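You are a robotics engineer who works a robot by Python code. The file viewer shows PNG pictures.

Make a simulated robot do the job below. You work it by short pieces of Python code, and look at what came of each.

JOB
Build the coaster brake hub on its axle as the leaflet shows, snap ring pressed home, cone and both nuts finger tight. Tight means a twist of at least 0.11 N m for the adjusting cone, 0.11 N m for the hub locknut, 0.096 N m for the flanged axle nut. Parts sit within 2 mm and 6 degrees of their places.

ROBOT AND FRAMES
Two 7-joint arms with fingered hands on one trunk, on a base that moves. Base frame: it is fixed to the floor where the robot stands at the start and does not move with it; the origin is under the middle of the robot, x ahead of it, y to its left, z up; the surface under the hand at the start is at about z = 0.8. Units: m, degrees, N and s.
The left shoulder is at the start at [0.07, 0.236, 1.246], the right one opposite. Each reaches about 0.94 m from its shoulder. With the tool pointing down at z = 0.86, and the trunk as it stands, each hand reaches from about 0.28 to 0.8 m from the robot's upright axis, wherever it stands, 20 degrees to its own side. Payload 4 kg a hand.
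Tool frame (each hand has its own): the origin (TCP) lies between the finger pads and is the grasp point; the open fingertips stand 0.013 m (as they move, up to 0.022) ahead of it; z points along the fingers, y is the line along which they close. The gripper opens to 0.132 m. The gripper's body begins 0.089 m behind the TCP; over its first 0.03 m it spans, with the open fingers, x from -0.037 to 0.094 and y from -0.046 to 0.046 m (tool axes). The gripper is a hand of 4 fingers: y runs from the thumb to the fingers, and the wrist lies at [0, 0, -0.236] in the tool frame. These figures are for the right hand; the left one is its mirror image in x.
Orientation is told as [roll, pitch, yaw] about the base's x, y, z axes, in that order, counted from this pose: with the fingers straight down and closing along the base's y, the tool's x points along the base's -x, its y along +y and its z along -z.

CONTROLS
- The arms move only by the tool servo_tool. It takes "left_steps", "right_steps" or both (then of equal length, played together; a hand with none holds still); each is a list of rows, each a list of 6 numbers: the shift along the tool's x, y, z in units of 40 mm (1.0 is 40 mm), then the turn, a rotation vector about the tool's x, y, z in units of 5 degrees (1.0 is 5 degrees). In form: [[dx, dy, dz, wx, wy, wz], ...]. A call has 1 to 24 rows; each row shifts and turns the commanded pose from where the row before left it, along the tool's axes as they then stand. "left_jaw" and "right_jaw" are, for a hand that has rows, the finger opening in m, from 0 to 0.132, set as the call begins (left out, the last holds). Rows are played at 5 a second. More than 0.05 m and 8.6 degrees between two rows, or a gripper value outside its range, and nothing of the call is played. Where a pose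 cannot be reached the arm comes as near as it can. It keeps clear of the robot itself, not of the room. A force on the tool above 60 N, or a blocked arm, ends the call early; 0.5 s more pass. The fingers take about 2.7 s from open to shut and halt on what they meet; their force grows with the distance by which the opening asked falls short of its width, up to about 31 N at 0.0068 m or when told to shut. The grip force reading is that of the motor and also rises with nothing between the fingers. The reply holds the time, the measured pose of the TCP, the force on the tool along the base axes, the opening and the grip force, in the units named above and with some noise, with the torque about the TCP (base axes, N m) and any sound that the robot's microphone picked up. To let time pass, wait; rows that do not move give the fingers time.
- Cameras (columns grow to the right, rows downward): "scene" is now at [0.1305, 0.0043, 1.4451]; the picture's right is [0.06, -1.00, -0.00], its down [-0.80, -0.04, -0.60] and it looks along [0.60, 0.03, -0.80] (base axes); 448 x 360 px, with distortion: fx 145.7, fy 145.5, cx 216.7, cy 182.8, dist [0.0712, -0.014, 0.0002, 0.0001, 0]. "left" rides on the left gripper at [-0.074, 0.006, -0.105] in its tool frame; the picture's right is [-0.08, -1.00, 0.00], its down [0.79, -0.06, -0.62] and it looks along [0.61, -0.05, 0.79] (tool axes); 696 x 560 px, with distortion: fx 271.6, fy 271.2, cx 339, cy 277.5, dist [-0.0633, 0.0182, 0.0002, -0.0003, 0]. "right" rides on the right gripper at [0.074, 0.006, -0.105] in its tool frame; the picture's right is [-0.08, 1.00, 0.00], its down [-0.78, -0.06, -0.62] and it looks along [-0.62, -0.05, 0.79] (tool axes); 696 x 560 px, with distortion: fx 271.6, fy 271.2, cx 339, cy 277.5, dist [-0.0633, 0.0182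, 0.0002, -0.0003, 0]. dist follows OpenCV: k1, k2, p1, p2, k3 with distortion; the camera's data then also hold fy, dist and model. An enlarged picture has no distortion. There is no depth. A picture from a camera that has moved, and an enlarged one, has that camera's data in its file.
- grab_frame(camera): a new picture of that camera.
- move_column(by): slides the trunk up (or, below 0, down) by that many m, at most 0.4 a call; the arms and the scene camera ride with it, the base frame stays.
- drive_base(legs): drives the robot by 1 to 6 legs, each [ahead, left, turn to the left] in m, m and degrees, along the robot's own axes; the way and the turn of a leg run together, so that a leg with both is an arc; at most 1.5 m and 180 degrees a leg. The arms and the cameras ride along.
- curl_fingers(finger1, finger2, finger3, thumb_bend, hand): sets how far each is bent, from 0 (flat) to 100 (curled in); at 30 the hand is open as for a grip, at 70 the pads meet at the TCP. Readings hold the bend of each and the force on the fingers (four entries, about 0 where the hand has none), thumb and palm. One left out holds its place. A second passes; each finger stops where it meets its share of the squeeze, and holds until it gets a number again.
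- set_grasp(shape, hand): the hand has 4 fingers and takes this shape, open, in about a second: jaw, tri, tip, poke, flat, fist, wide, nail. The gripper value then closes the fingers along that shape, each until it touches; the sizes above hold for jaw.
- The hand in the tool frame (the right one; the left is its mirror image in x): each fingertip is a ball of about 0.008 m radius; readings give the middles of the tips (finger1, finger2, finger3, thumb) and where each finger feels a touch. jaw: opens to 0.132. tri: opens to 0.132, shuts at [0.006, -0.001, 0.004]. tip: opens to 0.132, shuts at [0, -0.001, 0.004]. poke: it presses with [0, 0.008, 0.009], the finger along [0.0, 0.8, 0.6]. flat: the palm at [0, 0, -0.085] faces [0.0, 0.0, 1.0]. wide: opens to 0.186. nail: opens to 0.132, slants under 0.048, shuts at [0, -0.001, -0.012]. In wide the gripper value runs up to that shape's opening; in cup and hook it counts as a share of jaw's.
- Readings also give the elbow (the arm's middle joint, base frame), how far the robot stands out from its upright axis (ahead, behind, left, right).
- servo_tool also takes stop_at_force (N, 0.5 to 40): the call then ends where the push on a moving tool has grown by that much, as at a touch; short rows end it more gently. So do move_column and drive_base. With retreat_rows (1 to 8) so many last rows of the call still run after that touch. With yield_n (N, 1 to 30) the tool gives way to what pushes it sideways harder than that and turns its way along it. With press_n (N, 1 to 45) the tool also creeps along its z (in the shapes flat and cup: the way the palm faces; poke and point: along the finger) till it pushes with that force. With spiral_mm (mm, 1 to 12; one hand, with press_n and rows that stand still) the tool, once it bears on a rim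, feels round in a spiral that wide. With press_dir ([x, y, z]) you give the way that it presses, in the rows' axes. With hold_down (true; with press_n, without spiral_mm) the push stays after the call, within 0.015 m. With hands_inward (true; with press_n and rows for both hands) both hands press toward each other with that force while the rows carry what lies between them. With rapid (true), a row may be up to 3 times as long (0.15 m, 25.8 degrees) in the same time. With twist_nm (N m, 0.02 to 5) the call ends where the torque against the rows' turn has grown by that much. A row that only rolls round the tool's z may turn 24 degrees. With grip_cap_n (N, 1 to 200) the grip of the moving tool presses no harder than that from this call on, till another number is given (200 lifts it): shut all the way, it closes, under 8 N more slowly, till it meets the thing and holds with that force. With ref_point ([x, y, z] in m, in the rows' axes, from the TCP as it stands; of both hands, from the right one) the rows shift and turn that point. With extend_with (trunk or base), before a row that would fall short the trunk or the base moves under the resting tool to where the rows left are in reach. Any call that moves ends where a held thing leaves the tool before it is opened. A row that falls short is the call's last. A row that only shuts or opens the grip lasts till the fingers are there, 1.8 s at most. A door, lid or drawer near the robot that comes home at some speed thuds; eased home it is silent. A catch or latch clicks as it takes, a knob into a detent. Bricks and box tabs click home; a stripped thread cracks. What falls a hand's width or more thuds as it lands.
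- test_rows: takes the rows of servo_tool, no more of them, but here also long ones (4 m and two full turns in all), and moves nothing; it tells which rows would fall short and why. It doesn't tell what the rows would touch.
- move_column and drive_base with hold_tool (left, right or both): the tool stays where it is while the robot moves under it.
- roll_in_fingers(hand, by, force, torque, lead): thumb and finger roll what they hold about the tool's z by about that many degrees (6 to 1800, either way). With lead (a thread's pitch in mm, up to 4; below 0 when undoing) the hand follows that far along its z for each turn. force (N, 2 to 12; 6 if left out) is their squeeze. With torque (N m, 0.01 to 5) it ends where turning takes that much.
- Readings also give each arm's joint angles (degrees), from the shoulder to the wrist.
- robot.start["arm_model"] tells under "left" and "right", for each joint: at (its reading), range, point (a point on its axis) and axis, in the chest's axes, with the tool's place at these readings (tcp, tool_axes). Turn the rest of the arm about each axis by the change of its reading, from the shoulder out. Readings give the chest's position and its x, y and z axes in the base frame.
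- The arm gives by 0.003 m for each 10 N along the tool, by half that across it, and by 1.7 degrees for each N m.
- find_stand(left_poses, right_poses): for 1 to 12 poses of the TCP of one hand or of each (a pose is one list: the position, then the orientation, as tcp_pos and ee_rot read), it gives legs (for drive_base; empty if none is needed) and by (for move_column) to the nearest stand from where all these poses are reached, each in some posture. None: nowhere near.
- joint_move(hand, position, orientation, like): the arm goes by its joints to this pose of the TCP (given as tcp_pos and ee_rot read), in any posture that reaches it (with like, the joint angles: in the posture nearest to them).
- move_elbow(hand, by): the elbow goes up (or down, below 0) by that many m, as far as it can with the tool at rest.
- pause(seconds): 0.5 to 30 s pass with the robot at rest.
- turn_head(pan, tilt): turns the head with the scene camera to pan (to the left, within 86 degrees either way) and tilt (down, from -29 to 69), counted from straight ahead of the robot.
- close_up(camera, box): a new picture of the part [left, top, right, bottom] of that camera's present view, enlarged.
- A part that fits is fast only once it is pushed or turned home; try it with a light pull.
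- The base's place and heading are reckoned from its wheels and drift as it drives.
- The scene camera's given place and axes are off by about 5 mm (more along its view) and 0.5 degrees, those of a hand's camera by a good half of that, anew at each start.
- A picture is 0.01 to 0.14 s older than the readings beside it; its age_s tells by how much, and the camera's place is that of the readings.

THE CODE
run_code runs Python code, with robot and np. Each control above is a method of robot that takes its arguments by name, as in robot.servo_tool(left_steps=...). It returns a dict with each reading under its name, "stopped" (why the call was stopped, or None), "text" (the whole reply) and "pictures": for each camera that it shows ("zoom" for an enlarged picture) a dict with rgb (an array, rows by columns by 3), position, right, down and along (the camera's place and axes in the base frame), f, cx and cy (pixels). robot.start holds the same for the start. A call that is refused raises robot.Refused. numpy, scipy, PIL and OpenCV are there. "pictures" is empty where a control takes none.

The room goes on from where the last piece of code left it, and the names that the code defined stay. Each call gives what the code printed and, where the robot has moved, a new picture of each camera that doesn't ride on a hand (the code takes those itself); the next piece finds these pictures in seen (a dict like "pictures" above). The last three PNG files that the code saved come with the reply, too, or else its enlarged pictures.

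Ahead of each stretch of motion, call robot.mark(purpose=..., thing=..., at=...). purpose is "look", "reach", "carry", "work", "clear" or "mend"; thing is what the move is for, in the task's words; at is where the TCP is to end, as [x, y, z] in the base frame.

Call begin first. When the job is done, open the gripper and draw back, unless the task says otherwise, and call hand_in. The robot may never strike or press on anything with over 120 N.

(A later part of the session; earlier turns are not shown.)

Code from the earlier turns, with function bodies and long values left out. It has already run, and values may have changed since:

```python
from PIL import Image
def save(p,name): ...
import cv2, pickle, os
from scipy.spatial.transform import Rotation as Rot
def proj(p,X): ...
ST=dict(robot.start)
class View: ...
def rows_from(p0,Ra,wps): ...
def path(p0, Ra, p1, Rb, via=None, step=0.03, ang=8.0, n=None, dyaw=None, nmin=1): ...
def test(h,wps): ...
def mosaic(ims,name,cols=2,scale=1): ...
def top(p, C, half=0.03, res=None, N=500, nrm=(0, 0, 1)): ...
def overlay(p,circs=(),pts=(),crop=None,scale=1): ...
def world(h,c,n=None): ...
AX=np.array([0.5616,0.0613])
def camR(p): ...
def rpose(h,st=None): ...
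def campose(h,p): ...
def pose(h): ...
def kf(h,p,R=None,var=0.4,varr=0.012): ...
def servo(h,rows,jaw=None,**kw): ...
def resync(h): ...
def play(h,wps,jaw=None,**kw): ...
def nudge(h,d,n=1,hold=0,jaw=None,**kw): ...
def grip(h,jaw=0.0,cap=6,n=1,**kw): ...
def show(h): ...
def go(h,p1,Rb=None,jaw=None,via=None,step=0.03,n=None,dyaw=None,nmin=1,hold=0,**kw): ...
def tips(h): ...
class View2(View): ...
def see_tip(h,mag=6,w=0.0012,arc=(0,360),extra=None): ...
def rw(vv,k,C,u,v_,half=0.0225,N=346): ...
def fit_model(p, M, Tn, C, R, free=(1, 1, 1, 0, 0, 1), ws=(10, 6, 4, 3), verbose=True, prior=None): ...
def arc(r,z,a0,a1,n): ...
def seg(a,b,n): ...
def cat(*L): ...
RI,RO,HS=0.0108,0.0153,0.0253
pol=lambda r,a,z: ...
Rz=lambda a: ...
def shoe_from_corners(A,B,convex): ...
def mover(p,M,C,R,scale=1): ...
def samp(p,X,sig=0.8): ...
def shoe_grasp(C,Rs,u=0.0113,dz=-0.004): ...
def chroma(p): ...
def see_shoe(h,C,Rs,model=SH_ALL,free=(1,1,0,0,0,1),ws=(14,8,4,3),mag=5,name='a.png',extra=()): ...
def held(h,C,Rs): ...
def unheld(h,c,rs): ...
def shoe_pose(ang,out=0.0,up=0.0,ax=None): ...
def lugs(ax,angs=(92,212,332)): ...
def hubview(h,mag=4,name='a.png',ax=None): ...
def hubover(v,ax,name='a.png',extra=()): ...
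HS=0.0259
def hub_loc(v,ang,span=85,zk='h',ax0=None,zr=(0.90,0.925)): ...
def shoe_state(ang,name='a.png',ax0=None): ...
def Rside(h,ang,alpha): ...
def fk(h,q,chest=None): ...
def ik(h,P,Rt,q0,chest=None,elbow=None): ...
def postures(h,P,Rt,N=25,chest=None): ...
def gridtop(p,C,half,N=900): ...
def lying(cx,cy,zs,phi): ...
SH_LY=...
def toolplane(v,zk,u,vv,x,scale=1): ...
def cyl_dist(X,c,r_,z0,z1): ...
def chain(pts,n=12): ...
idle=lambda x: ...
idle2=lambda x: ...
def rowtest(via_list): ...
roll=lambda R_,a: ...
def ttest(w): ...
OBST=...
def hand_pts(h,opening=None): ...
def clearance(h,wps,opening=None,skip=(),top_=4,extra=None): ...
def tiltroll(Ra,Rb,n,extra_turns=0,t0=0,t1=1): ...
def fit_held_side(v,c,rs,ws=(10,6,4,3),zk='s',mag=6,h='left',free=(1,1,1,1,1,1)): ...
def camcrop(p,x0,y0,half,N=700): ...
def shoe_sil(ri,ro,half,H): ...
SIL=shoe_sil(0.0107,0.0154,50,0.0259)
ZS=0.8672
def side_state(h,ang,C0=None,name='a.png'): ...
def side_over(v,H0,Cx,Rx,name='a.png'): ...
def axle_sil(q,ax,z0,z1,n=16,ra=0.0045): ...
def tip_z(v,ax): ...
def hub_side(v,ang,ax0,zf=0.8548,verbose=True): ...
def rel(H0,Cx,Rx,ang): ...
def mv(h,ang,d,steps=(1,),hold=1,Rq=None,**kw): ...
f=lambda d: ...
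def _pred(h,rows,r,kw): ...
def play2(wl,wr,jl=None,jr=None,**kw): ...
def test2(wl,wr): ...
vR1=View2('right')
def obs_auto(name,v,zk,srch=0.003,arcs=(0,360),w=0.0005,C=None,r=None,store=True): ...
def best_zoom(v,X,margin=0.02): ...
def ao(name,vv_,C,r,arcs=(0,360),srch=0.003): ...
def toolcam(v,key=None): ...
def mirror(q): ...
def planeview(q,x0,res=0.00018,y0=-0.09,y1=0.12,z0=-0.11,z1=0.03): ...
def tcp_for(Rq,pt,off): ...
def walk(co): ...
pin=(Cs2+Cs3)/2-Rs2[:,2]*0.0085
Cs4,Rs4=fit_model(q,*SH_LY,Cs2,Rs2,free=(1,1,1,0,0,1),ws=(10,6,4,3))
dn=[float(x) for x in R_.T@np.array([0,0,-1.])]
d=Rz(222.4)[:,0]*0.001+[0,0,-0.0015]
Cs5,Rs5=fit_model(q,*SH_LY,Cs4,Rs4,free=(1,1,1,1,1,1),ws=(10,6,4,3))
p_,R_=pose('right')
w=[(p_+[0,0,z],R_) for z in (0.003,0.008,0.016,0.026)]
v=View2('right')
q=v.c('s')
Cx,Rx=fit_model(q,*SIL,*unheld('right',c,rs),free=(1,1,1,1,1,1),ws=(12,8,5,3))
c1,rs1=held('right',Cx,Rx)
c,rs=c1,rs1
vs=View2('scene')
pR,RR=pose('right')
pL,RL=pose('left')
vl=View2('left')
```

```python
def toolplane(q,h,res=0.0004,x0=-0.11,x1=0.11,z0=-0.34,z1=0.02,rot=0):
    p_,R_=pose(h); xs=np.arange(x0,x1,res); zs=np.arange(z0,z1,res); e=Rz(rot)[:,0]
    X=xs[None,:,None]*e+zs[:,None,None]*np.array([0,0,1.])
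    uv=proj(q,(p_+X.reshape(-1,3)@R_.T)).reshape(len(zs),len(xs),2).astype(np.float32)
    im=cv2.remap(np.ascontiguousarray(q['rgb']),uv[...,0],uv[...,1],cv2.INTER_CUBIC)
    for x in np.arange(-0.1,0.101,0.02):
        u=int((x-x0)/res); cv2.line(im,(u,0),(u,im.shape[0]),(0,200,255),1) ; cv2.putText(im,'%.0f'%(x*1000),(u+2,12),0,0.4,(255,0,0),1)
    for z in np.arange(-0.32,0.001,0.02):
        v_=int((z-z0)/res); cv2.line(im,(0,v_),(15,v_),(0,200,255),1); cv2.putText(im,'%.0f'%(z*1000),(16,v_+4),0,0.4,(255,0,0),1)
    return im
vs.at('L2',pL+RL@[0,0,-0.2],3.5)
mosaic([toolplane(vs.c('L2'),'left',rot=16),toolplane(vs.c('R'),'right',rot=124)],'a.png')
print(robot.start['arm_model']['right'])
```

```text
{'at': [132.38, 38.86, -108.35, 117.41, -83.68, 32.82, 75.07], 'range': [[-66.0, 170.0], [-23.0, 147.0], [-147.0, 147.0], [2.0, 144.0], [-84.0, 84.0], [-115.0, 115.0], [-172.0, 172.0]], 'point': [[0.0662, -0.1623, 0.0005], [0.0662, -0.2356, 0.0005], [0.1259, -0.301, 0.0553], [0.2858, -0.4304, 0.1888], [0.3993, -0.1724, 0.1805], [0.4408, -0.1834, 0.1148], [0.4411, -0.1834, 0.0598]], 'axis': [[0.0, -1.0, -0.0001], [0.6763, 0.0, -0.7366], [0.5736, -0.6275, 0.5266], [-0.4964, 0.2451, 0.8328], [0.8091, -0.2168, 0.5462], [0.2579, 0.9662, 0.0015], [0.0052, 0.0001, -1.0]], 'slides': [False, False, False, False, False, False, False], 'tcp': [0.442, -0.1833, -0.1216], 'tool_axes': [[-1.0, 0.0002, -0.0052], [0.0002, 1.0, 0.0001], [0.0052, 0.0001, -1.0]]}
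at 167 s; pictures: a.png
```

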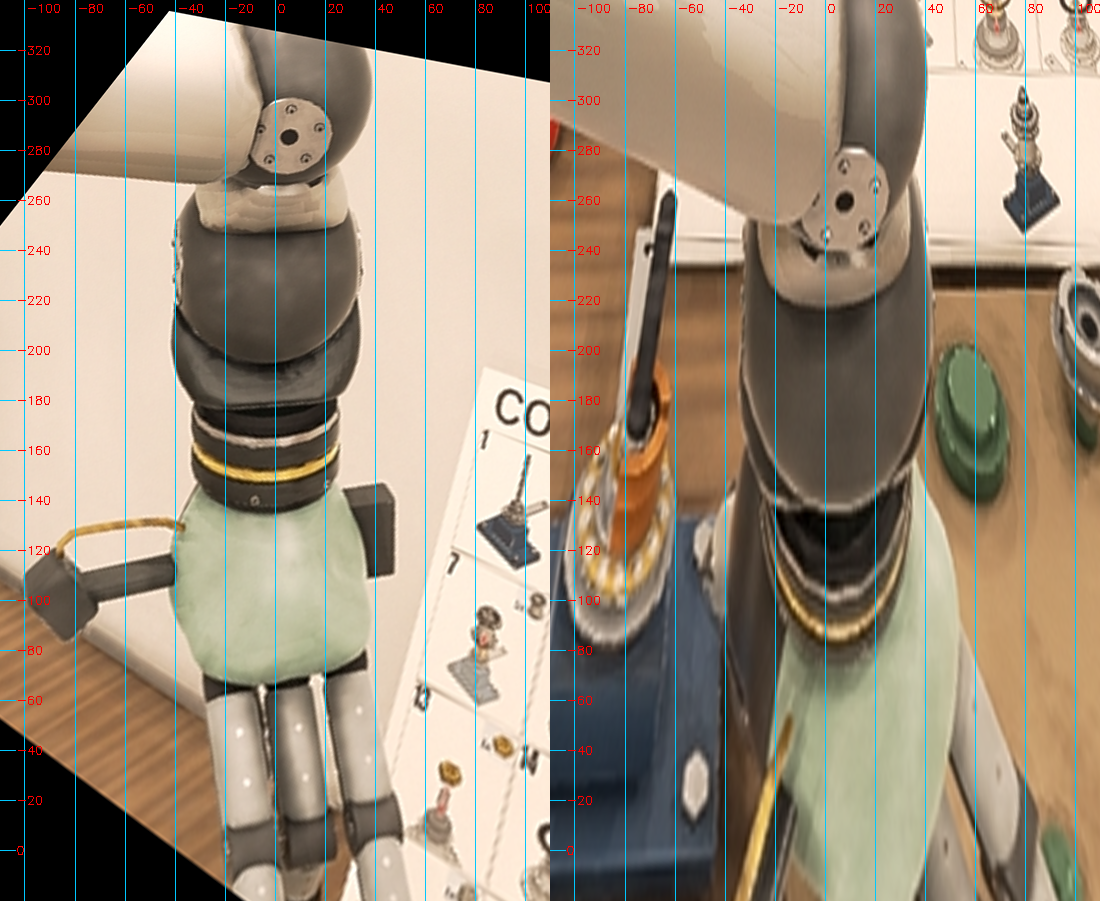

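```python
def hand_pts(h,opening=None):
    T=np.array(ST[h+'_fingertips']); s=1 if h=='right' else -1; P=[];Rr=[];N=[]
    f=T[1].copy(); t=T[3].copy()
    if opening is not None: f[1]=opening/2+0.008; t[1]=-opening/2-0.009
    def add(pts,r_,n,k=8): ch=chain(np.array(pts),k); P.append(ch); Rr.append(np.full(len(ch),r_)); N.extend([n]*len(ch))
    nail=ST[h+'_shape']=='nail'
    dip=f+([0,0.020,-0.011] if nail else [0,0.017,-0.016]); pip=np.array([0,0.5*dip[1]+(0.034 if nail else 0.026),-0.05])
    add([f,f+1e-6],0.008,'ftip'); add([f*0.4+dip*0.6,dip,pip,[0,0.033,-0.088]],0.0105,'finger')
    ip=t+([0,-0.020,-0.010] if nail else [0,-0.014,-0.018]); mcp=np.array([0,0.5*ip[1]-(0.036 if nail else 0.028),-0.049])
    add([t,t+1e-6],0.0095,'ttip'); add([t*0.4+ip*0.6,ip,mcp,[0,-0.03,-0.09]],0.012,'thumb')
    for i in (0,2):
        add([T[i],T[i]+1e-6],0.008,'idletip'); add([T[i]*0.85+0.15*np.array([T[i][0],0.033,-0.088]),[T[i][0],0.033,-0.088]],0.0105,'idle')
    for x in (-0.022,0.022):
        for y in (-0.031,0,0.031): add([[x,y,-0.104],[x,y,-0.135]],0.015,'body')
    add([[s*0.04,0,-0.11],[s*0.085,0,-0.105]],0.016,'cam')
    for y in (-0.008,0.008): add([[-s*0.044,y,-0.118],[-s*0.044,y,-0.143]],0.009,'box')
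    add([[0,0,-0.15],[0,0,-0.19]],0.031,'neck'); add([[0,0,-0.205],[0,0,-0.25]],0.0385,'wrist',16)
    return np.concatenate(P),np.concatenate(Rr),N
SHC=np.array([0.6162,-0.1712])
OBST['shell']=('c',SHC,0.0315,0.8,0.873); OBST['shellrim']=('c',SHC,0.0252,0.8,0.880)
OBST['sprocket']=('c',np.array([0.6123,-0.0719]),0.036,0.8,0.833); OBST['cone']=('c',np.array([0.541,-0.1278]),0.013,0.8,0.822)
def shoe_place(pos_ang,yaw_off,lean,out=0.0,up=0.0,ax=None):
    # shoe centred at pos_ang, turned by yaw_off about its own middle, leaning in by lean about its foot
    ax=AX if ax is None else ax
    foot=np.r_[ax,ZS+up]+Rz(pos_ang)[:,0]*(0.0107+out)
    Rs=Rz(pos_ang+yaw_off)@Rot.from_euler('y',-lean,degrees=True).as_matrix()
    Ct=foot+Rs@np.array([-0.0107,0,HS]); Rt_=Rs@rs.T
    return Ct-Rt_@c,Rt_
for yo,le in [(0,0),(-3,2),(-4,2),(-5,1),(-5,2),(-6,0),(-4,3),(-3,4)]:
    Pq,Rq=shoe_place(272,yo,le); print(yo,le,Pq.round(4),(Pq+Rq@[0,0,-0.236]).round(3),end=' '); clearance('right',[(Pq,Rq)],skip=('shoes','flange','axle'),top_=4)
Pq,Rq=shoe_place(272,-4,2); sol=postures('right',Pq,Rq)
for q_,m_ in sol: print(fk('right',q_)[2].round(3))
q=vR1.c('hub'); ax_=hub_loc(vR1,215,span=70,zk='hub',zr=(0.895,0.905)); print(ax_)
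im=top(q,np.r_[ax_,0.8672],0.026,N=700); im=np.ascontiguousarray(im)
for a_ in range(190,341,10):
    d=Rz(a_)[:2,0]; f_=lambda r_:(int(350-d[1]*r_/0.026*350),int(350-d[0]*r_/0.026*350)); cv2.line(im,f_(0.016),f_(0.019),(0,255,255),1); cv2.putText(im,str(a_),f_(0.022),0,0.4,(0,0,255),1)
for r_ in (0.0107,0.014,0.0154): cv2.circle(im,(350,350),int(r_/0.026*350),(255,0,0),1)
Image.fromarray(im).save('a.png')
```

```text
0 0 [0.5638 0.0556 0.8863] [ 0.575 -0.18   0.895] clear: [('shellrim', np.float64(-16.7), 0, 'wrist'), ('shell', np.float64(-14.9), 0, 'wrist'), ('arm', np.float64(2.0), 0, 'idletip'), ('sprocket', np.float64(4.4), 0, 'box')]
-3 2 [0.564  0.0562 0.8861] [ 0.563 -0.179  0.903] clear: [('shellrim', np.float64(-2.9), 0, 'wrist'), ('shell', np.float64(-2.3), 0, 'wrist'), ('arm', np.float64(2.0), 0, 'idletip'), ('sprocket', np.float64(9.5), 0, 'box')]
-4 2 [0.5641 0.0562 0.8861] [ 0.559 -0.179  0.903] clear: [('shell', np.float64(0.1), 0, 'wrist'), ('shellrim', np.float64(0.2), 0, 'wrist'), ('arm', np.float64(2.3), 0, 'idletip'), ('sprocket', np.float64(10.2), 0, 'box')]
-5 1 [0.5642 0.0558 0.8862] [ 0.555 -0.18   0.899] clear: [('shell', np.float64(0.1), 0, 'wrist'), ('shellrim', np.float64(1.5), 0, 'wrist'), ('arm', np.float64(2.8), 0, 'idletip'), ('sprocket', np.float64(9.5), 0, 'box')]
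-5 2 [0.5642 0.0561 0.8861] [ 0.555 -0.179  0.903] clear: [('shell', np.float64(2.7), 0, 'wrist'), ('arm', np.float64(2.8), 0, 'idletip'), ('shellrim', np.float64(3.3), 0, 'wrist'), ('sprocket', np.float64(11.2), 0, 'box')]
-6 0 [0.5643 0.0554 0.8863] [ 0.551 -0.18   0.895] clear: [('shell', np.float64(0.9), 0, 'wrist'), ('shellrim', np.float64(3.5), 0, 'wrist'), ('arm', np.float64(3.5), 0, 'idletip'), ('sprocket', np.float64(9.1), 0, 'box')]
-4 3 [0.5642 0.0565 0.886 ] [ 0.559 -0.179  0.907] clear: [('arm', np.float64(2.2), 0, 'idletip'), ('shellrim', np.float64(2.4), 0, 'wrist'), ('shell', np.float64(3.0), 0, 'wrist'), ('sprocket', np.float64(12.1), 0, 'box')]
-3 4 [0.5641 0.0568 0.8859] [ 0.563 -0.178  0.911] clear: [('arm', np.float64(1.9), 0, 'idletip'), ('shellrim', np.float64(2.3), 0, 'wrist'), ('shell', np.float64(3.9), 0, 'wrist'), ('sprocket', np.float64(13.3), 0, 'box')]
    [ 40.  25. -53.  68. -47.  38. 113.] margin 37 elbow [ 0.29 -0.36  1.02]
    [  74.   19. -144.   64.   60.   32. -172.] margin 0 elbow [ 0.39 -0.33  1.14]
[[ 0.071 -0.16   1.252]
 [ 0.071 -0.234  1.253]
 [ 0.131 -0.278  1.18 ]
 [ 0.293 -0.359  1.015]
 [ 0.54  -0.238  0.952]
 [ 0.559 -0.18   0.903]
 [ 0.56  -0.125  0.899]]
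[[ 0.071 -0.16   1.252]
 [ 0.071 -0.234  1.253]
 [ 0.165 -0.268  1.226]
 [ 0.386 -0.329  1.138]
 [ 0.516 -0.246  0.903]
 [ 0.559 -0.18   0.903]
 [ 0.56  -0.125  0.899]]
C [0.5625 0.062  0.854 ] rpy [0. 0. 0.] med px 0.01 88 / 90
[0.5625 0.062 ]
at 167 s; pictures: a.png
```

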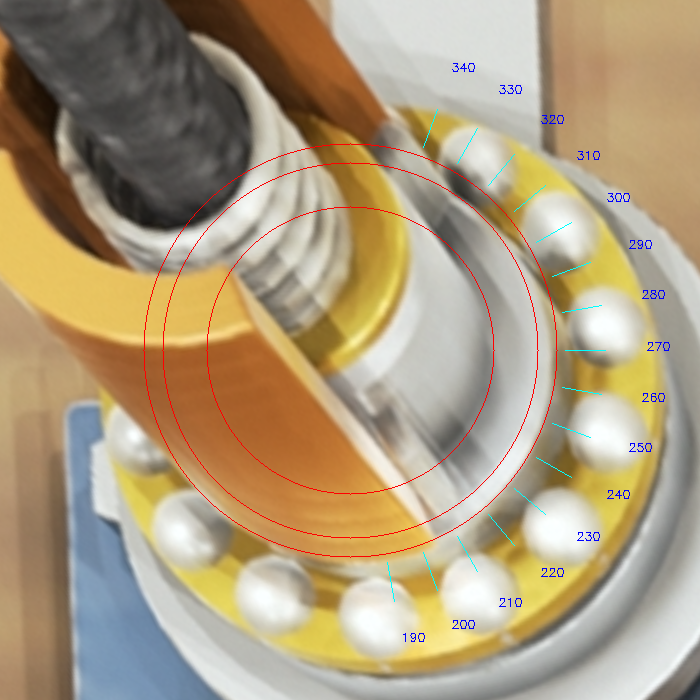

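```python
Pq,Rq=shoe_place(270.5,-3.5,3)
clearance('right',[(Pq,Rq)],skip=('shoes','flange','axle'),top_=4)
P1,R1=shoe_place(270.5,-4.5,8,out=0.020,up=0.008)
p_,R_=pose('right'); n=24
pts=path(p_,R_,P1,R_,via=[[0.503,0.152,0.89],[0.50,0.11,0.97],[0.515,0.04,0.995],[0.55,0.012,0.95]],n=n)
Rs_l=tiltroll(R_,R1,n-1,t0=0.15,t1=1.0)
Rs_l=[R_]+Rs_l
wr=[(a[0],b) for a,b in zip(pts,Rs_l)]
load=(c+np.r_[arc(0.014,0,-45,45,5)[0],arc(0.014,-HS,-45,45,5)[0]]@rs.T,np.full(10,0.003))
clearance('right',wr,top_=7,extra=load)
rows=np.array(rows_from(p_,R_,wr)); print(np.linalg.norm(rows[:,:3],axis=1).max()*0.04,np.linalg.norm(rows[:,3:],axis=1).max()*5)
test('right',wr)
print(P1)
```

```text
clear: [('arm', np.float64(2.8), 0, 'idletip'), ('shell', np.float64(5.6), 0, 'wrist'), ('shellrim', np.float64(5.7), 0, 'wrist'), ('sprocket', np.float64(13.0), 0, 'box')]
tilt 69.38348790099069 roll 145.11760119507719
clear: [('flange', np.float64(9.5), 23, 'load'), ('shoes', np.float64(10.8), 23, 'load'), ('axle', np.float64(19.3), 23, 'load'), ('arm', np.float64(23.7), 23, 'idletip'), ('shellrim', np.float64(23.9), 23, 'wrist'), ('shell', np.float64(26.2), 23, 'wrist'), ('block', np.float64(26.2), 23, 'load')]
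0.01653447257174655 7.238242987347361
every row is in reach
right fingertips at the last pose, as now bent (base frame): [[0.653, 0.035, 0.915], [0.577, 0.027, 0.895], [0.652, 0.027, 0.87], [0.544, 0.028, 0.896]]
[0.5644 0.038  0.8934]
at 167 s; pictures: scene
```

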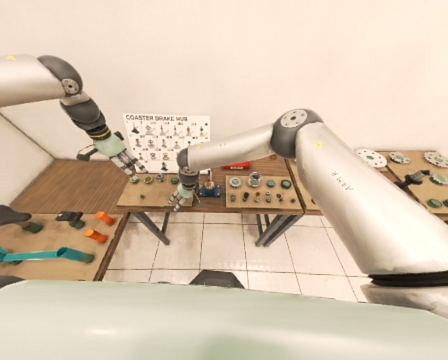

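```python
r=play('right',wr); show('right')
v,Cx,Rx=side_state('right',272)
H0=hub_side(v,272,AX); rel(H0,Cx,Rx,272); side_over(v,H0,Cx,Rx); save(v.full,'c.png')
```

```text
t 173.0 stop None | pos [0.5639, 0.0399, 0.8931] rot [-7.1, 79.7, -100.6] F [-0.1, 0.0, -0.6] M [-0.01, 0.03, -0.02] open 0.0148 grip 3.1
   tips [[0.0227, 0.0909, -0.0033], [0.0, 0.0145, -0.0103], [-0.0235, 0.0911, -0.0041], [-0.0004, -0.0184, -0.0127]] ff [0.0, 2.8, 0.1, 0.0, 2.9, 0.1] q [52.2, 37.4, -78.5, 82.6, -19.8, 35.3, 137.1]
   >> right_touch: [-, [-0.0002, 0.0106, -0.0047], -, [0.0002, -0.0118, -0.0056]]
   >> right joints allow a turn about the tool's z of: [70.0, -350.0]
   est [0.564  0.0396 0.8932] [  -7.09   79.72 -100.58] inn [-0.5  1.9 -0.3] [-0.18  0.05 -0.15]
C [0.5626 0.0458 0.8994] rpy [ -0.9  -8.5 -88.4] med px 0.12 75 / 75
  in hand [ 7.0632 -2.3211  5.3596] u [-0.026   0.0866 -0.9959] a [ 0.9994 -0.0198 -0.0278]
C [0.5605 0.0618 0.    ] rpy [0. 0. 0.] med px 0.57 63 / 72
top rad,tan,z [ 16.09   1.55 899.39] foot [ 19.93   1.11 873.78] tilt [-0.91 -8.54 -0.43]
at 173 s; pictures: scene, a.png, b.png, c.png
```

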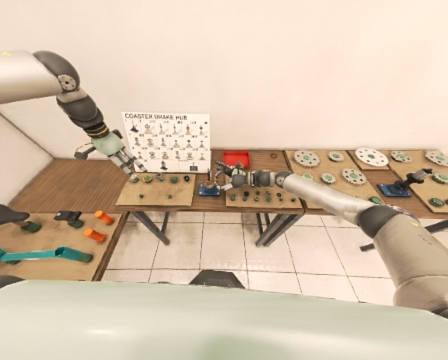

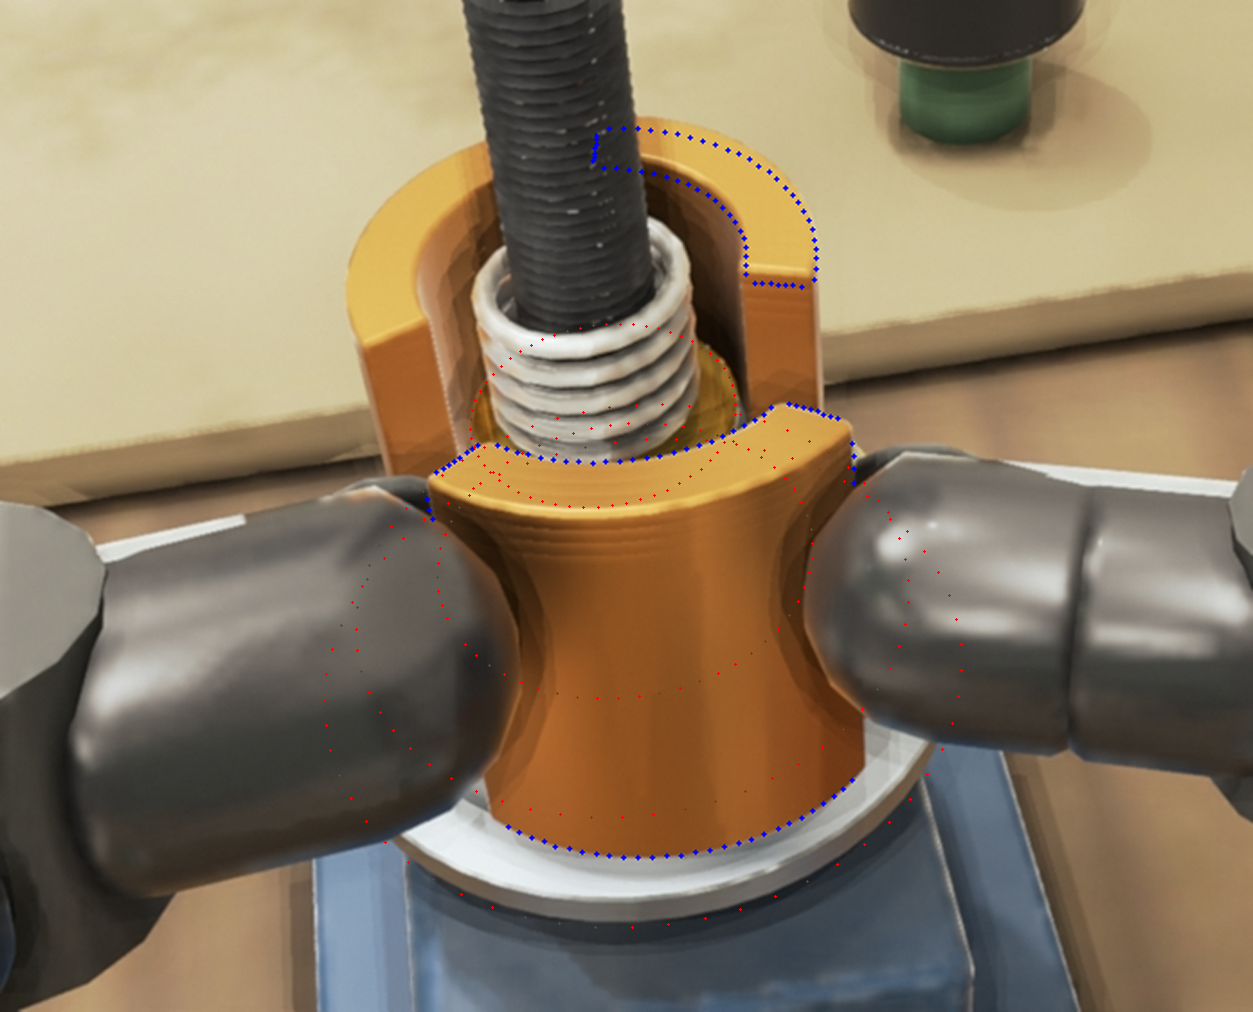

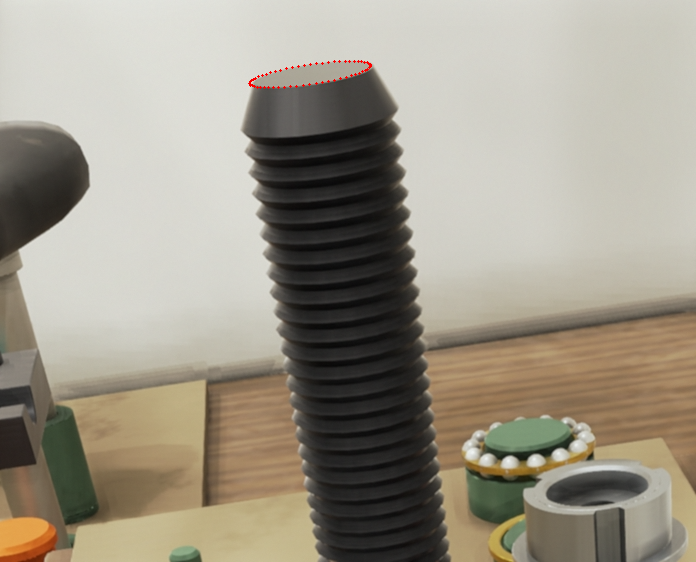

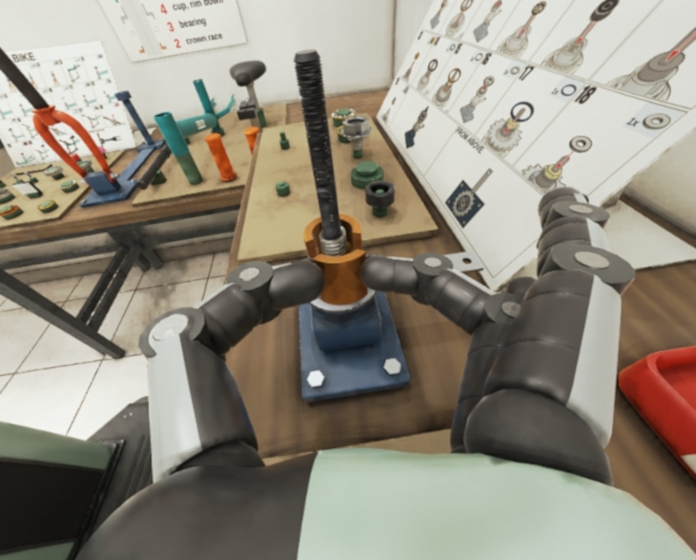

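```python
q=v.c('s')
def nb_fit(v,H0,verbose=True):
    q=v.c('s'); out=[]
    for a,M in ((32,cat(arc(RO,0,-48,25,24),arc(RI,0,-46,15,16),seg(pol(RI+.0005,-50,0),pol(RO-.0007,-50,0),10))),(152,cat(arc(RO,0,-25,48,24),arc(RI,0,-15,46,16),seg(pol(RI+.0005,50,0),pol(RO-.0007,50,0),10)))):
        Cn,Rn=fit_model(q,*M,H0+[0,0,ZS+HS],Rz(a),free=(1,1,0,0,0,1),ws=(12,8,4,3),verbose=verbose); out.append((M,Cn,Rn))
    return out
M=cat(arc(0.025,0.8548,272-45,272+45,40),*axle_sil(q,H0[:2],0.897,0.915))
H1,_=fit_model(q,*M,H0+[0,0.0008,0],np.eye(3),free=(1,1,0,0,0,0),ws=(4,3,2))
print('tip dz',tip_z(v,H1[:2]))
nb=nb_fit(v,H1); q2=dict(q)
for M_,Cn,Rn in nb: q2['rgb']=mover(q2,M_[0],Cn,Rn)
q2['rgb']=mover(q2,M[0],H1,np.eye(3))
Image.fromarray(overlay(q2,[(H1+[0,0,0.8805],0.00925)],scale=1.8)).save('a.png')
rel(H1,Cx,Rx,272)
```

```text
C [0.5605 0.0618 0.    ] rpy [0. 0. 0.] med px 0.41 68 / 72
tip dz -2.026608337612377e-06
C [0.5604 0.0634 0.8931] rpy [ 0.   0.  29.8] med px 0.56 50 / 50
C [0.5603 0.0631 0.8931] rpy [  0.    0.  154.3] med px 0.38 50 / 50
top rad,tan,z [ 16.09   1.56 899.39] foot [ 19.93   1.11 873.78] tilt [-0.91 -8.54 -0.43]
at 173 s; pictures: a.png
```

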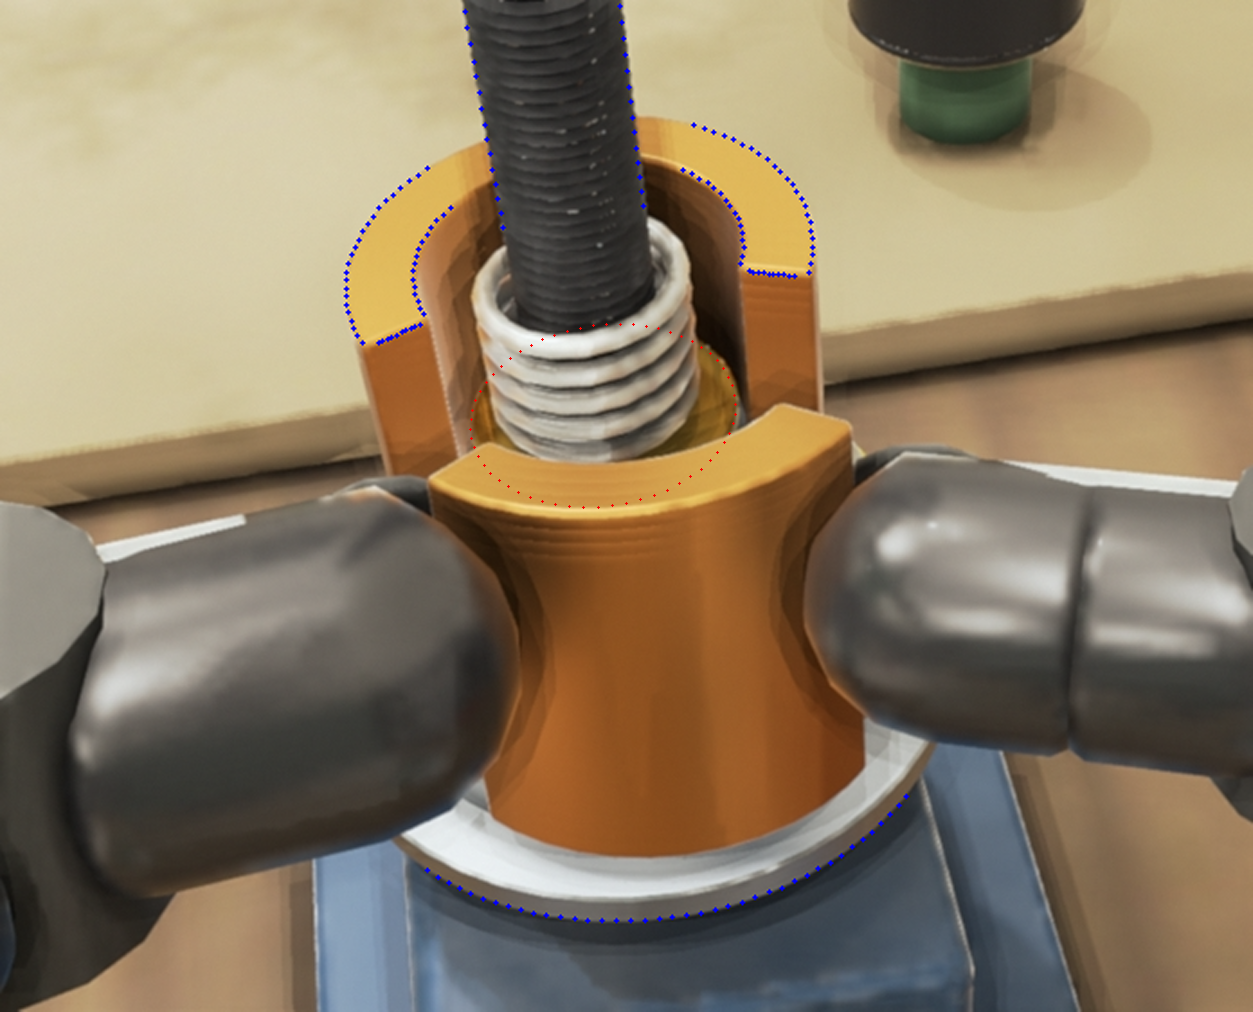

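```python
H1=np.array([0.5604,0.0636,0.0]); 
for it in range(2):
    H1[2]=tip_z(v,H1[:2])
    M=cat(arc(0.025,0.8548,272-45,272+45,40),*axle_sil(q,H1[:2],0.897,0.915))
    H1,_=fit_model(q,*M,H1,np.eye(3),free=(1,1,0,0,0,0),ws=(4,3,2))
nb=nb_fit(v,H1); rel(H1,Cx,Rx,272)
c,rs=held('right',Cx,Rx)
# world shift seen from this pose
sh=H1-np.r_[AX,0]; print('shift',sh*1000)
def clr_shift(wps,**kw): clearance('right',[(p_-sh,R_) for p_,R_ in wps],**kw)
for yo,le in [(0,3),(0,2),(-1,2),(-2,1.5),(-2,2),(-3,1)]:
    Pq,Rq=shoe_place(272,yo,le,ax=H1[:2],up=H1[2]); print(yo,le,Pq.round(4),(Pq+Rq@[0,0,-0.236]).round(3),end=' '); clr_shift([(Pq,Rq)],skip=('shoes','flange','axle'),top_=4)
print(fk('right',ST['right_joint angles'])[2].round(3))
vs=View2('scene'); vs.at('w',np.array([0.58,-0.17,0.9]),6); mosaic([vs.z['w']],'a.png',cols=1,scale=2)
```

```text
C [ 0.5603  0.0638 -0.0002] rpy [0. 0. 0.] med px 0.58 66 / 72
C [ 0.5603  0.0638 -0.0002] rpy [0. 0. 0.] med px 0.57 66 / 72
C [0.5605 0.0637 0.8929] rpy [ 0.   0.  29.6] med px 0.47 50 / 50
C [0.5602 0.0634 0.8929] rpy [  0.    0.  154.4] med px 0.39 50 / 50
top rad,tan,z [ 18.05   1.65 899.63] foot [ 21.9    1.21 874.02] tilt [-0.91 -8.54 -0.43]
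shift [-1.2717  2.4741 -0.2344]
0 3 [0.5622 0.0591 0.8856] [ 0.55  -0.176  0.904] clear: [('arm', np.float64(3.8), 0, 'idletip'), ('shell', np.float64(6.5), 0, 'wrist'), ('shellrim', np.float64(7.3), 0, 'wrist'), ('sprocket', np.float64(13.1), 0, 'box')]
0 2 [0.5622 0.0588 0.8857] [ 0.55  -0.176  0.9  ] clear: [('arm', np.float64(3.6), 0, 'idletip'), ('shell', np.float64(4.0), 0, 'wrist'), ('shellrim', np.float64(5.4), 0, 'wrist'), ('sprocket', np.float64(11.4), 0, 'box')]
-1 2 [0.5623 0.0587 0.8857] [ 0.546 -0.176  0.9  ] clear: [('arm', np.float64(4.6), 0, 'idletip'), ('shell', np.float64(6.9), 0, 'wrist'), ('shellrim', np.float64(8.8), 0, 'wrist'), ('sprocket', np.float64(12.7), 0, 'box')]
-2 1.5 [0.5624 0.0586 0.8858] [ 0.542 -0.176  0.898] clear: [('arm', np.float64(5.7), 0, 'idletip'), ('shell', np.float64(9.0), 0, 'wrist'), ('shellrim', np.float64(11.5), 0, 'wrist'), ('sprocket', np.float64(13.4), 0, 'box')]
-2 2 [0.5624 0.0587 0.8857] [ 0.542 -0.176  0.9  ] clear: [('arm', np.float64(5.8), 0, 'idletip'), ('shell', np.float64(10.0), 0, 'wrist'), ('shellrim', np.float64(12.3), 0, 'wrist'), ('sprocket', np.float64(14.1), 0, 'box')]
-3 1 [0.5625 0.0584 0.8858] [ 0.538 -0.176  0.896] clear: [('arm', np.float64(6.8), 0, 'idletip'), ('shell', np.float64(11.3), 0, 'wrist'), ('sprocket', np.float64(14.3), 0, 'box'), ('shellrim', np.float64(14.4), 0, 'wrist')]
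[[ 0.072 -0.16   1.245]
 [ 0.072 -0.234  1.245]
 [ 0.137 -0.297  1.194]
 [ 0.308 -0.421  1.069]
 [ 0.512 -0.248  0.98 ]
 [ 0.548 -0.193  0.937]
 [ 0.552 -0.139  0.927]]
at 173 s; pictures: a.png
```

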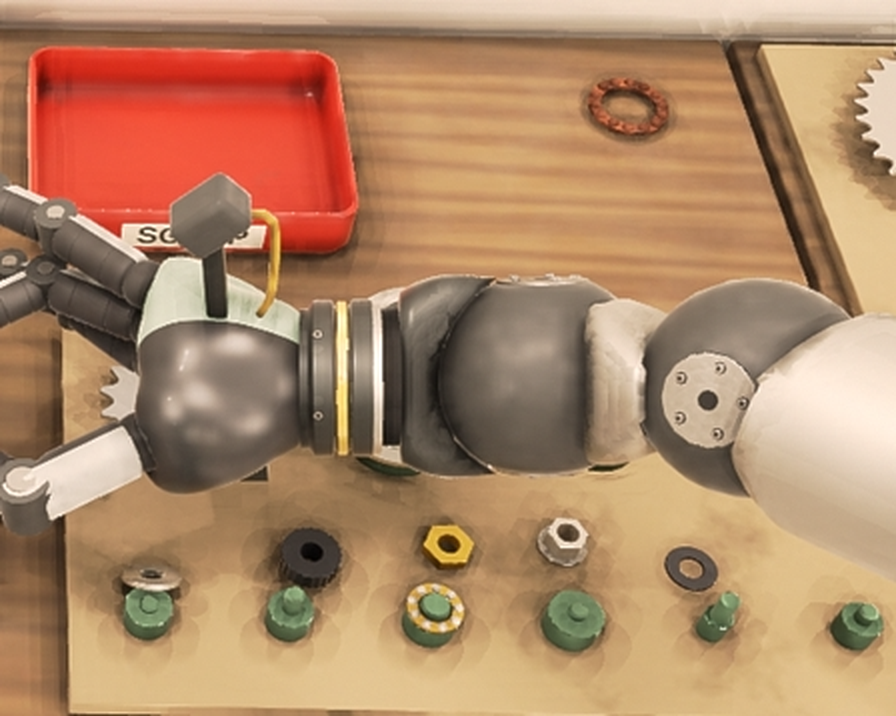

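```python
w=[shoe_place(273,-1.7,le,out=o,up=u+H1[2],ax=H1[:2]) for le,o,u in [(6.5,0.016,0.006),(4.5,0.010,0.004),(3,0.006,0.003),(2,0.004,0.0025)]]
clr_shift(w,skip=('shoes','flange','axle'),top_=4)
r=play('right',w+[w[-1]],stop_at_force=2.0); show('right')
def state3(H):
    v,Cx,Rx=side_state('right',272); q=v.c('s'); H=np.array(H)
    for it in range(2):
        H[2]=tip_z(v,H[:2])
        M=cat(arc(0.025,0.8548,272-45,272+45,40),*axle_sil(q,H[:2],0.897,0.915))
        H,_=fit_model(q,*M,H,np.eye(3),free=(1,1,0,0,0,0),ws=(7,4,2) if it==0 else (3,2),verbose=it==1)
    nb=nb_fit(v,H); rel(H,Cx,Rx,272); q2=dict(q)
    for M_,Cn,Rn in nb: q2['rgb']=mover(q2,M_[0],Cn,Rn)
    q2['rgb']=mover(q2,M[0],H,np.eye(3)); q2['rgb']=mover(q2,SIL[0],Cx,Rx)
    Image.fromarray(overlay(q2,[(H+[0,0,0.8805],0.00925)],scale=1.8)).save('a.png')
    return v,H,Cx,Rx
v,H2,Cx,Rx=state3(H1)
```

```text
clear: [('shell', np.float64(6.9), 3, 'wrist'), ('shellrim', np.float64(8.3), 3, 'wrist'), ('arm', np.float64(8.9), 3, 'idletip'), ('sprocket', np.float64(13.8), 3, 'box')]
t 174.2 stop None | pos [0.5624, 0.0542, 0.8883] rot [-15.4, 86.0, -108.7] F [0.7, -0.2, -0.8] M [0.0, 0.0, 0.02] open 0.0144 grip 2.8
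   tips [[0.0227, 0.0909, -0.0033], [-0.0001, 0.0139, -0.0113], [-0.0235, 0.0911, -0.0041], [-0.0004, -0.0184, -0.0127]] ff [0.1, 2.9, 0.0, 0.0, 2.9, 0.0] q [48.2, 34.0, -76.9, 78.2, -15.8, 40.4, 135.2]
   >> right_touch: [-, [-0.0005, 0.0093, -0.0033], -, [-0.0001, -0.0128, -0.0057]]
   >> right joints allow a turn about the tool's z of: [80.0, -350.0]
   est [0.5626 0.0546 0.8883] [ -15.16   86.17 -108.68] inn [-0.3 -0.6  0.1] [-0.26  0.12  0.37]
C [0.5606 0.0605 0.8952] rpy [  0.2  -2.6 -92. ] med px 0.36 75 / 75
  in hand [ 7.1519 -2.3809  5.4142] u [-0.0198  0.0258 -0.9995] a [ 0.9995 -0.0222 -0.0203]
C [ 0.5613  0.0636 -0.0001] rpy [0. 0. 0.] med px 0.04 59 / 72
C [0.5613 0.0637 0.893 ] rpy [ 0.   0.  29.3] med px 0.55 50 / 50
C [0.5611 0.0634 0.893 ] rpy [  0.    0.  152.8] med px 0.47 50 / 50
top rad,tan,z [  3.1   -0.77 895.3 ] foot [  4.26  -0.76 869.43] tilt [ 0.21 -2.57 -4.01]
at 174 s; pictures: scene, a.png
```

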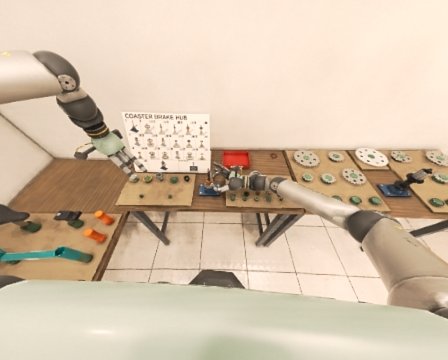

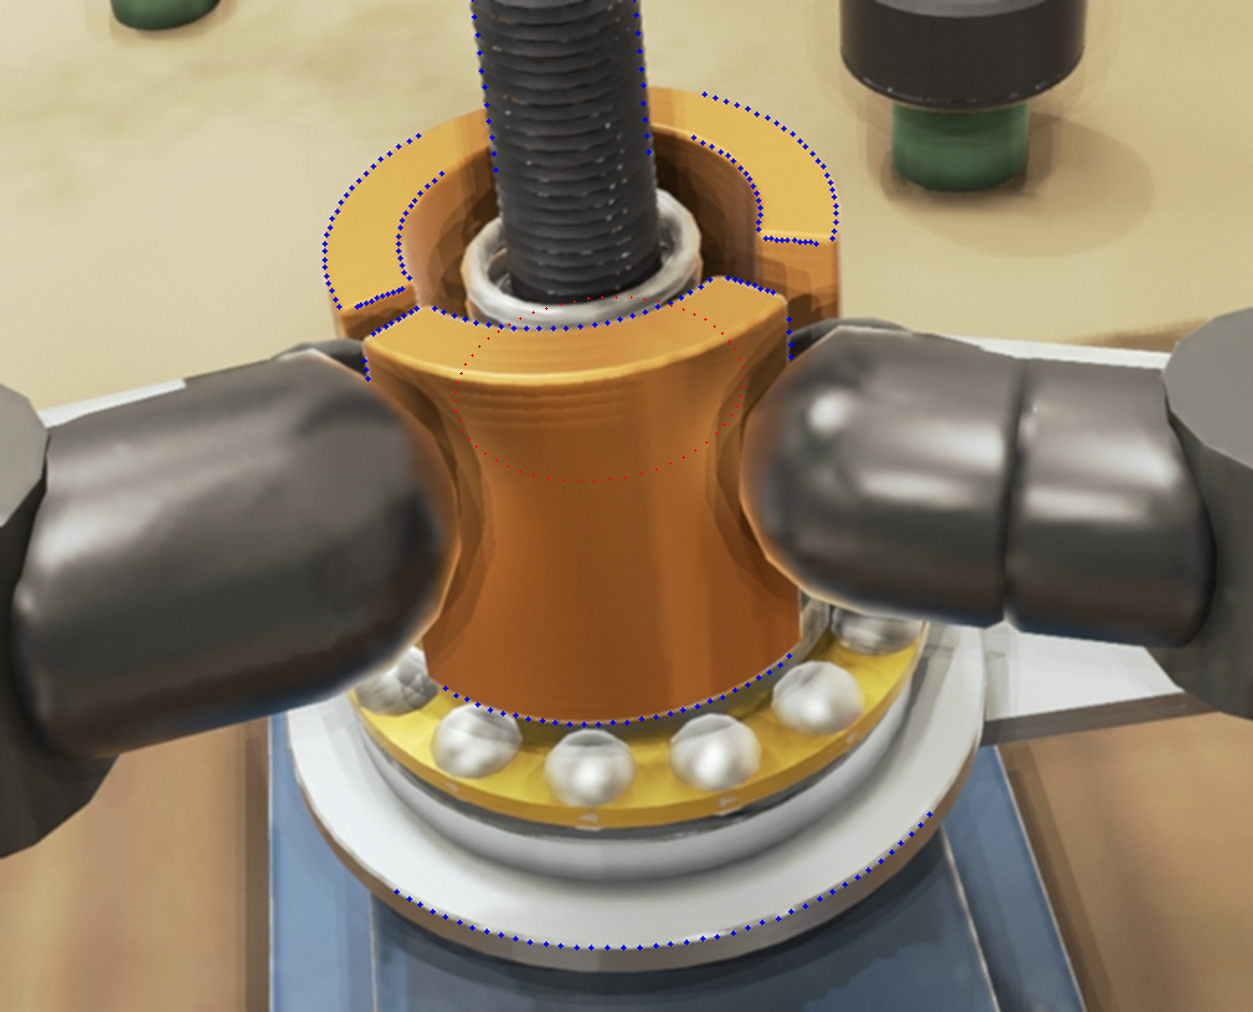

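```python
p_,R_=pose('right'); B=Rz(272)
w=[(p_+B@np.array(d)/1000,R_) for d in ([-1.2,1.4,-0.5],[-2.6,1.5,-1.2],[-3.6,1.5,-2.0])]
r=play('right',w+[w[-1]]*2,stop_at_force=1.8); show('right')
v,H3,Cx,Rx=state3(H2)
```

```text
t 175.3 stop None | pos [0.5641, 0.0578, 0.8857] rot [-15.0, 86.0, -108.4] F [1.0, -0.9, 0.2] M [-0.03, -0.01, -0.03] open 0.0144 grip 3.0
   tips [[0.0227, 0.0909, -0.0033], [-0.0001, 0.0139, -0.0113], [-0.0235, 0.0911, -0.0041], [0.0007, -0.0189, -0.0127]] ff [0.0, 3.3, 0.0, 0.0, 3.7, 0.0] q [48.2, 33.3, -77.0, 77.4, -15.9, 40.4, 135.0]
   >> right_touch: [-, [0.0008, 0.0094, -0.0042], -, [0.001, -0.0134, -0.005]]
   >> right joints allow a turn about the tool's z of: [80.0, -360.0]
   est [0.5639 0.0581 0.8862] [ -15.02   86.1  -108.48] inn [ 0.2 -0.4 -0.6] [-0.14  0.04  0.1 ]
C [0.5617 0.064  0.8932] rpy [ -0.1  -2.4 -91.6] med px 0.11 75 / 75
  in hand [ 7.1154 -2.4933  5.5046] u [-0.0233  0.032  -0.9992] a [ 0.9996 -0.0176 -0.0239]
C [ 0.561   0.0632 -0.0001] rpy [0. 0. 0.] med px 0.38 57 / 72
C [0.5611 0.0633 0.893 ] rpy [ 0.   0.  29.2] med px 0.53 50 / 50
C [0.5608 0.063  0.893 ] rpy [  0.    0.  154.4] med px 0.42 50 / 50
top rad,tan,z [ -0.77   0.73 893.26] foot [  0.33   0.62 867.38] tilt [-0.11 -2.43 -3.62]
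at 175 s; pictures: scene, a.png
```

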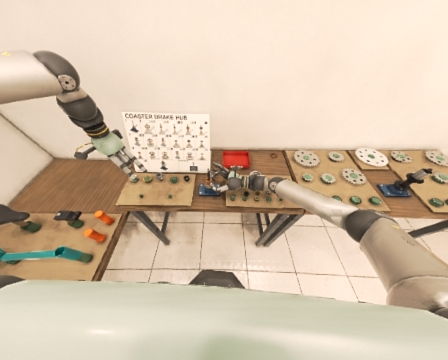

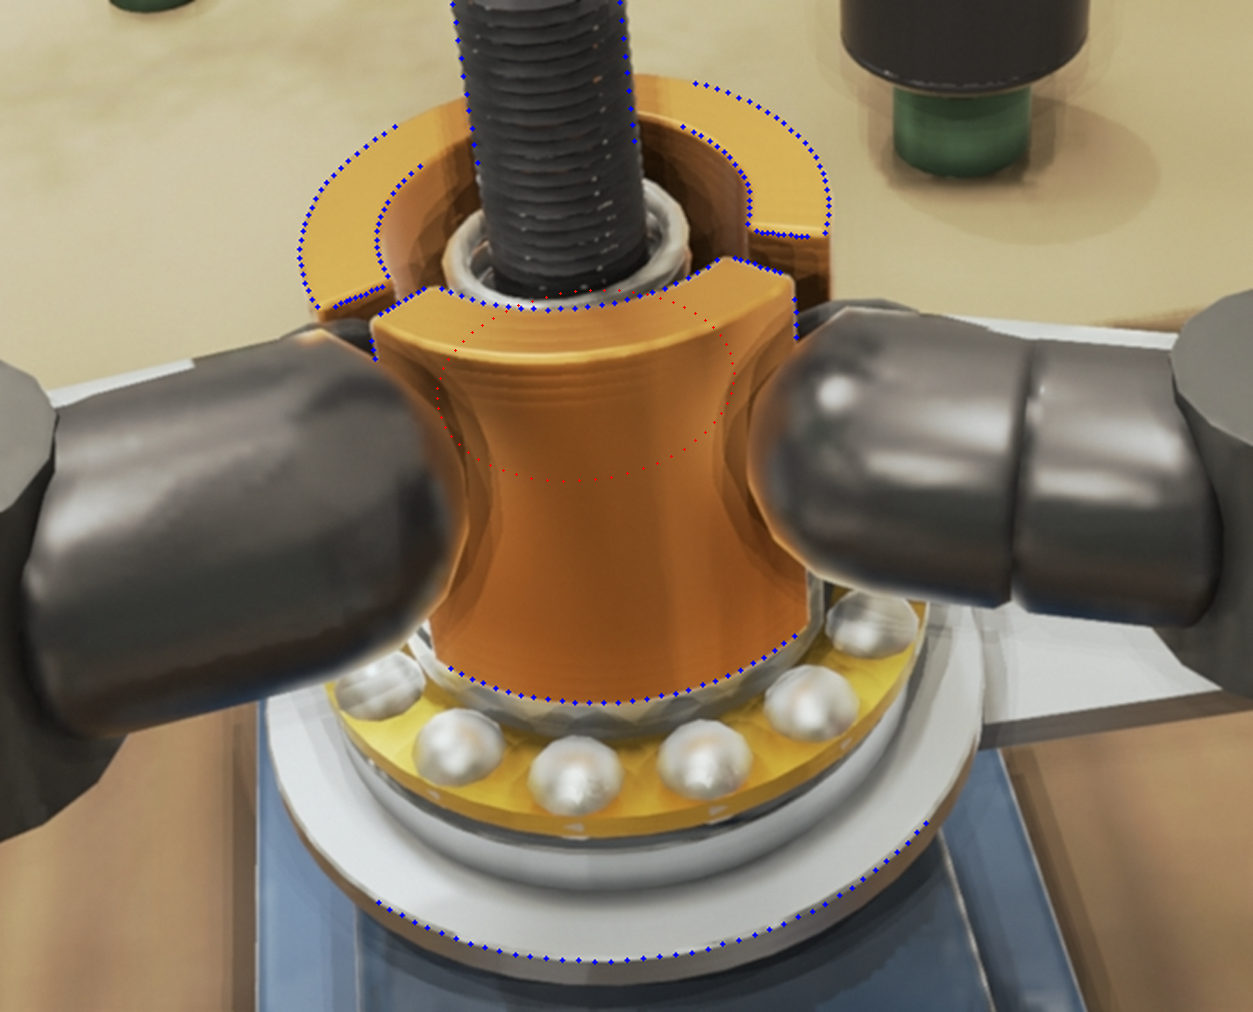

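```python
r=nudge('right',B@np.array([-0.05,-0.1,-0.7])/1000,1,hold=2); show('right')
r=servo('right',[np.zeros(6)]*3,0.023); show('right')
c,rs=held('right',*[Cx+[0,0,-0.0004],Rx])
v,H4,Cx,Rx=state3(H3)
```

```text
t 176.0 stop None | pos [0.5641, 0.0577, 0.8857] rot [-15.1, 86.0, -108.4] F [-0.7, -0.7, -0.6] M [-0.02, 0.04, -0.03] open 0.0144 grip 3.0
   tips [[0.0227, 0.0909, -0.0033], [-0.0001, 0.0139, -0.0113], [-0.0235, 0.0911, -0.0041], [0.0007, -0.0189, -0.0127]] ff [0.0, 3.3, 0.1, 0.0, 3.7, 0.0] q [48.3, 33.3, -77.0, 77.4, -15.9, 40.4, 135.0]
   >> right_touch: [-, [0.0011, 0.0093, -0.004], -, [0.0009, -0.0128, -0.005]]
   >> right joints allow a turn about the tool's z of: [80.0, -360.0]
   est [0.5636 0.058  0.8857] [ -15.25   86.06 -108.71] inn [ 0.5 -0.3 -0. ] [-0.06  0.01  0.16]
t 177.7 stop None | pos [0.5641, 0.058, 0.8857] rot [-15.0, 86.0, -108.4] F [-0.4, -0.2, -0.1] M [0.0, -0.02, 0.01] open 0.0228 grip 0.1
   tips [[0.0229, 0.1017, -0.0107], [-0.0001, 0.0196, -0.0098], [-0.0228, 0.0974, -0.0078], [-0.0001, -0.021, -0.0127]] ff [0.0, 0.0, 0.1, 0.1, 0.1, 0.1] q [48.2, 33.3, -77.0, 77.4, -15.9, 40.4, 135.0]
   >> right joints allow a turn about the tool's z of: [80.0, -360.0]
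   est [0.5637 0.058  0.8857] [ -15.16   86.04 -108.59] inn [ 0.5  0.  -0. ] [-0.06  0.    0.06]
C [0.5617 0.062  0.8943] rpy [  0.4  -4.7 -92.4] med px 1.12 70 / 75
  in hand [ 8.8231 -2.3879  3.3189] u [ 0.0153  0.0174 -0.9997] a [ 0.9995 -0.0268  0.0149]
C [0.561  0.0622 0.0005] rpy [0. 0. 0.] med px 0.43 56 / 72
C [0.5608 0.0612 0.8936] rpy [ 0.   0.  30.7] med px 0.51 50 / 50
C [0.5609 0.0612 0.8936] rpy [  0.    0.  153.3] med px 0.5 50 / 50
top rad,tan,z [  0.24   0.79 893.85] foot [  2.36   0.81 868.03] tilt [ 0.42 -4.68 -4.39]
at 178 s; pictures: scene, a.png
```

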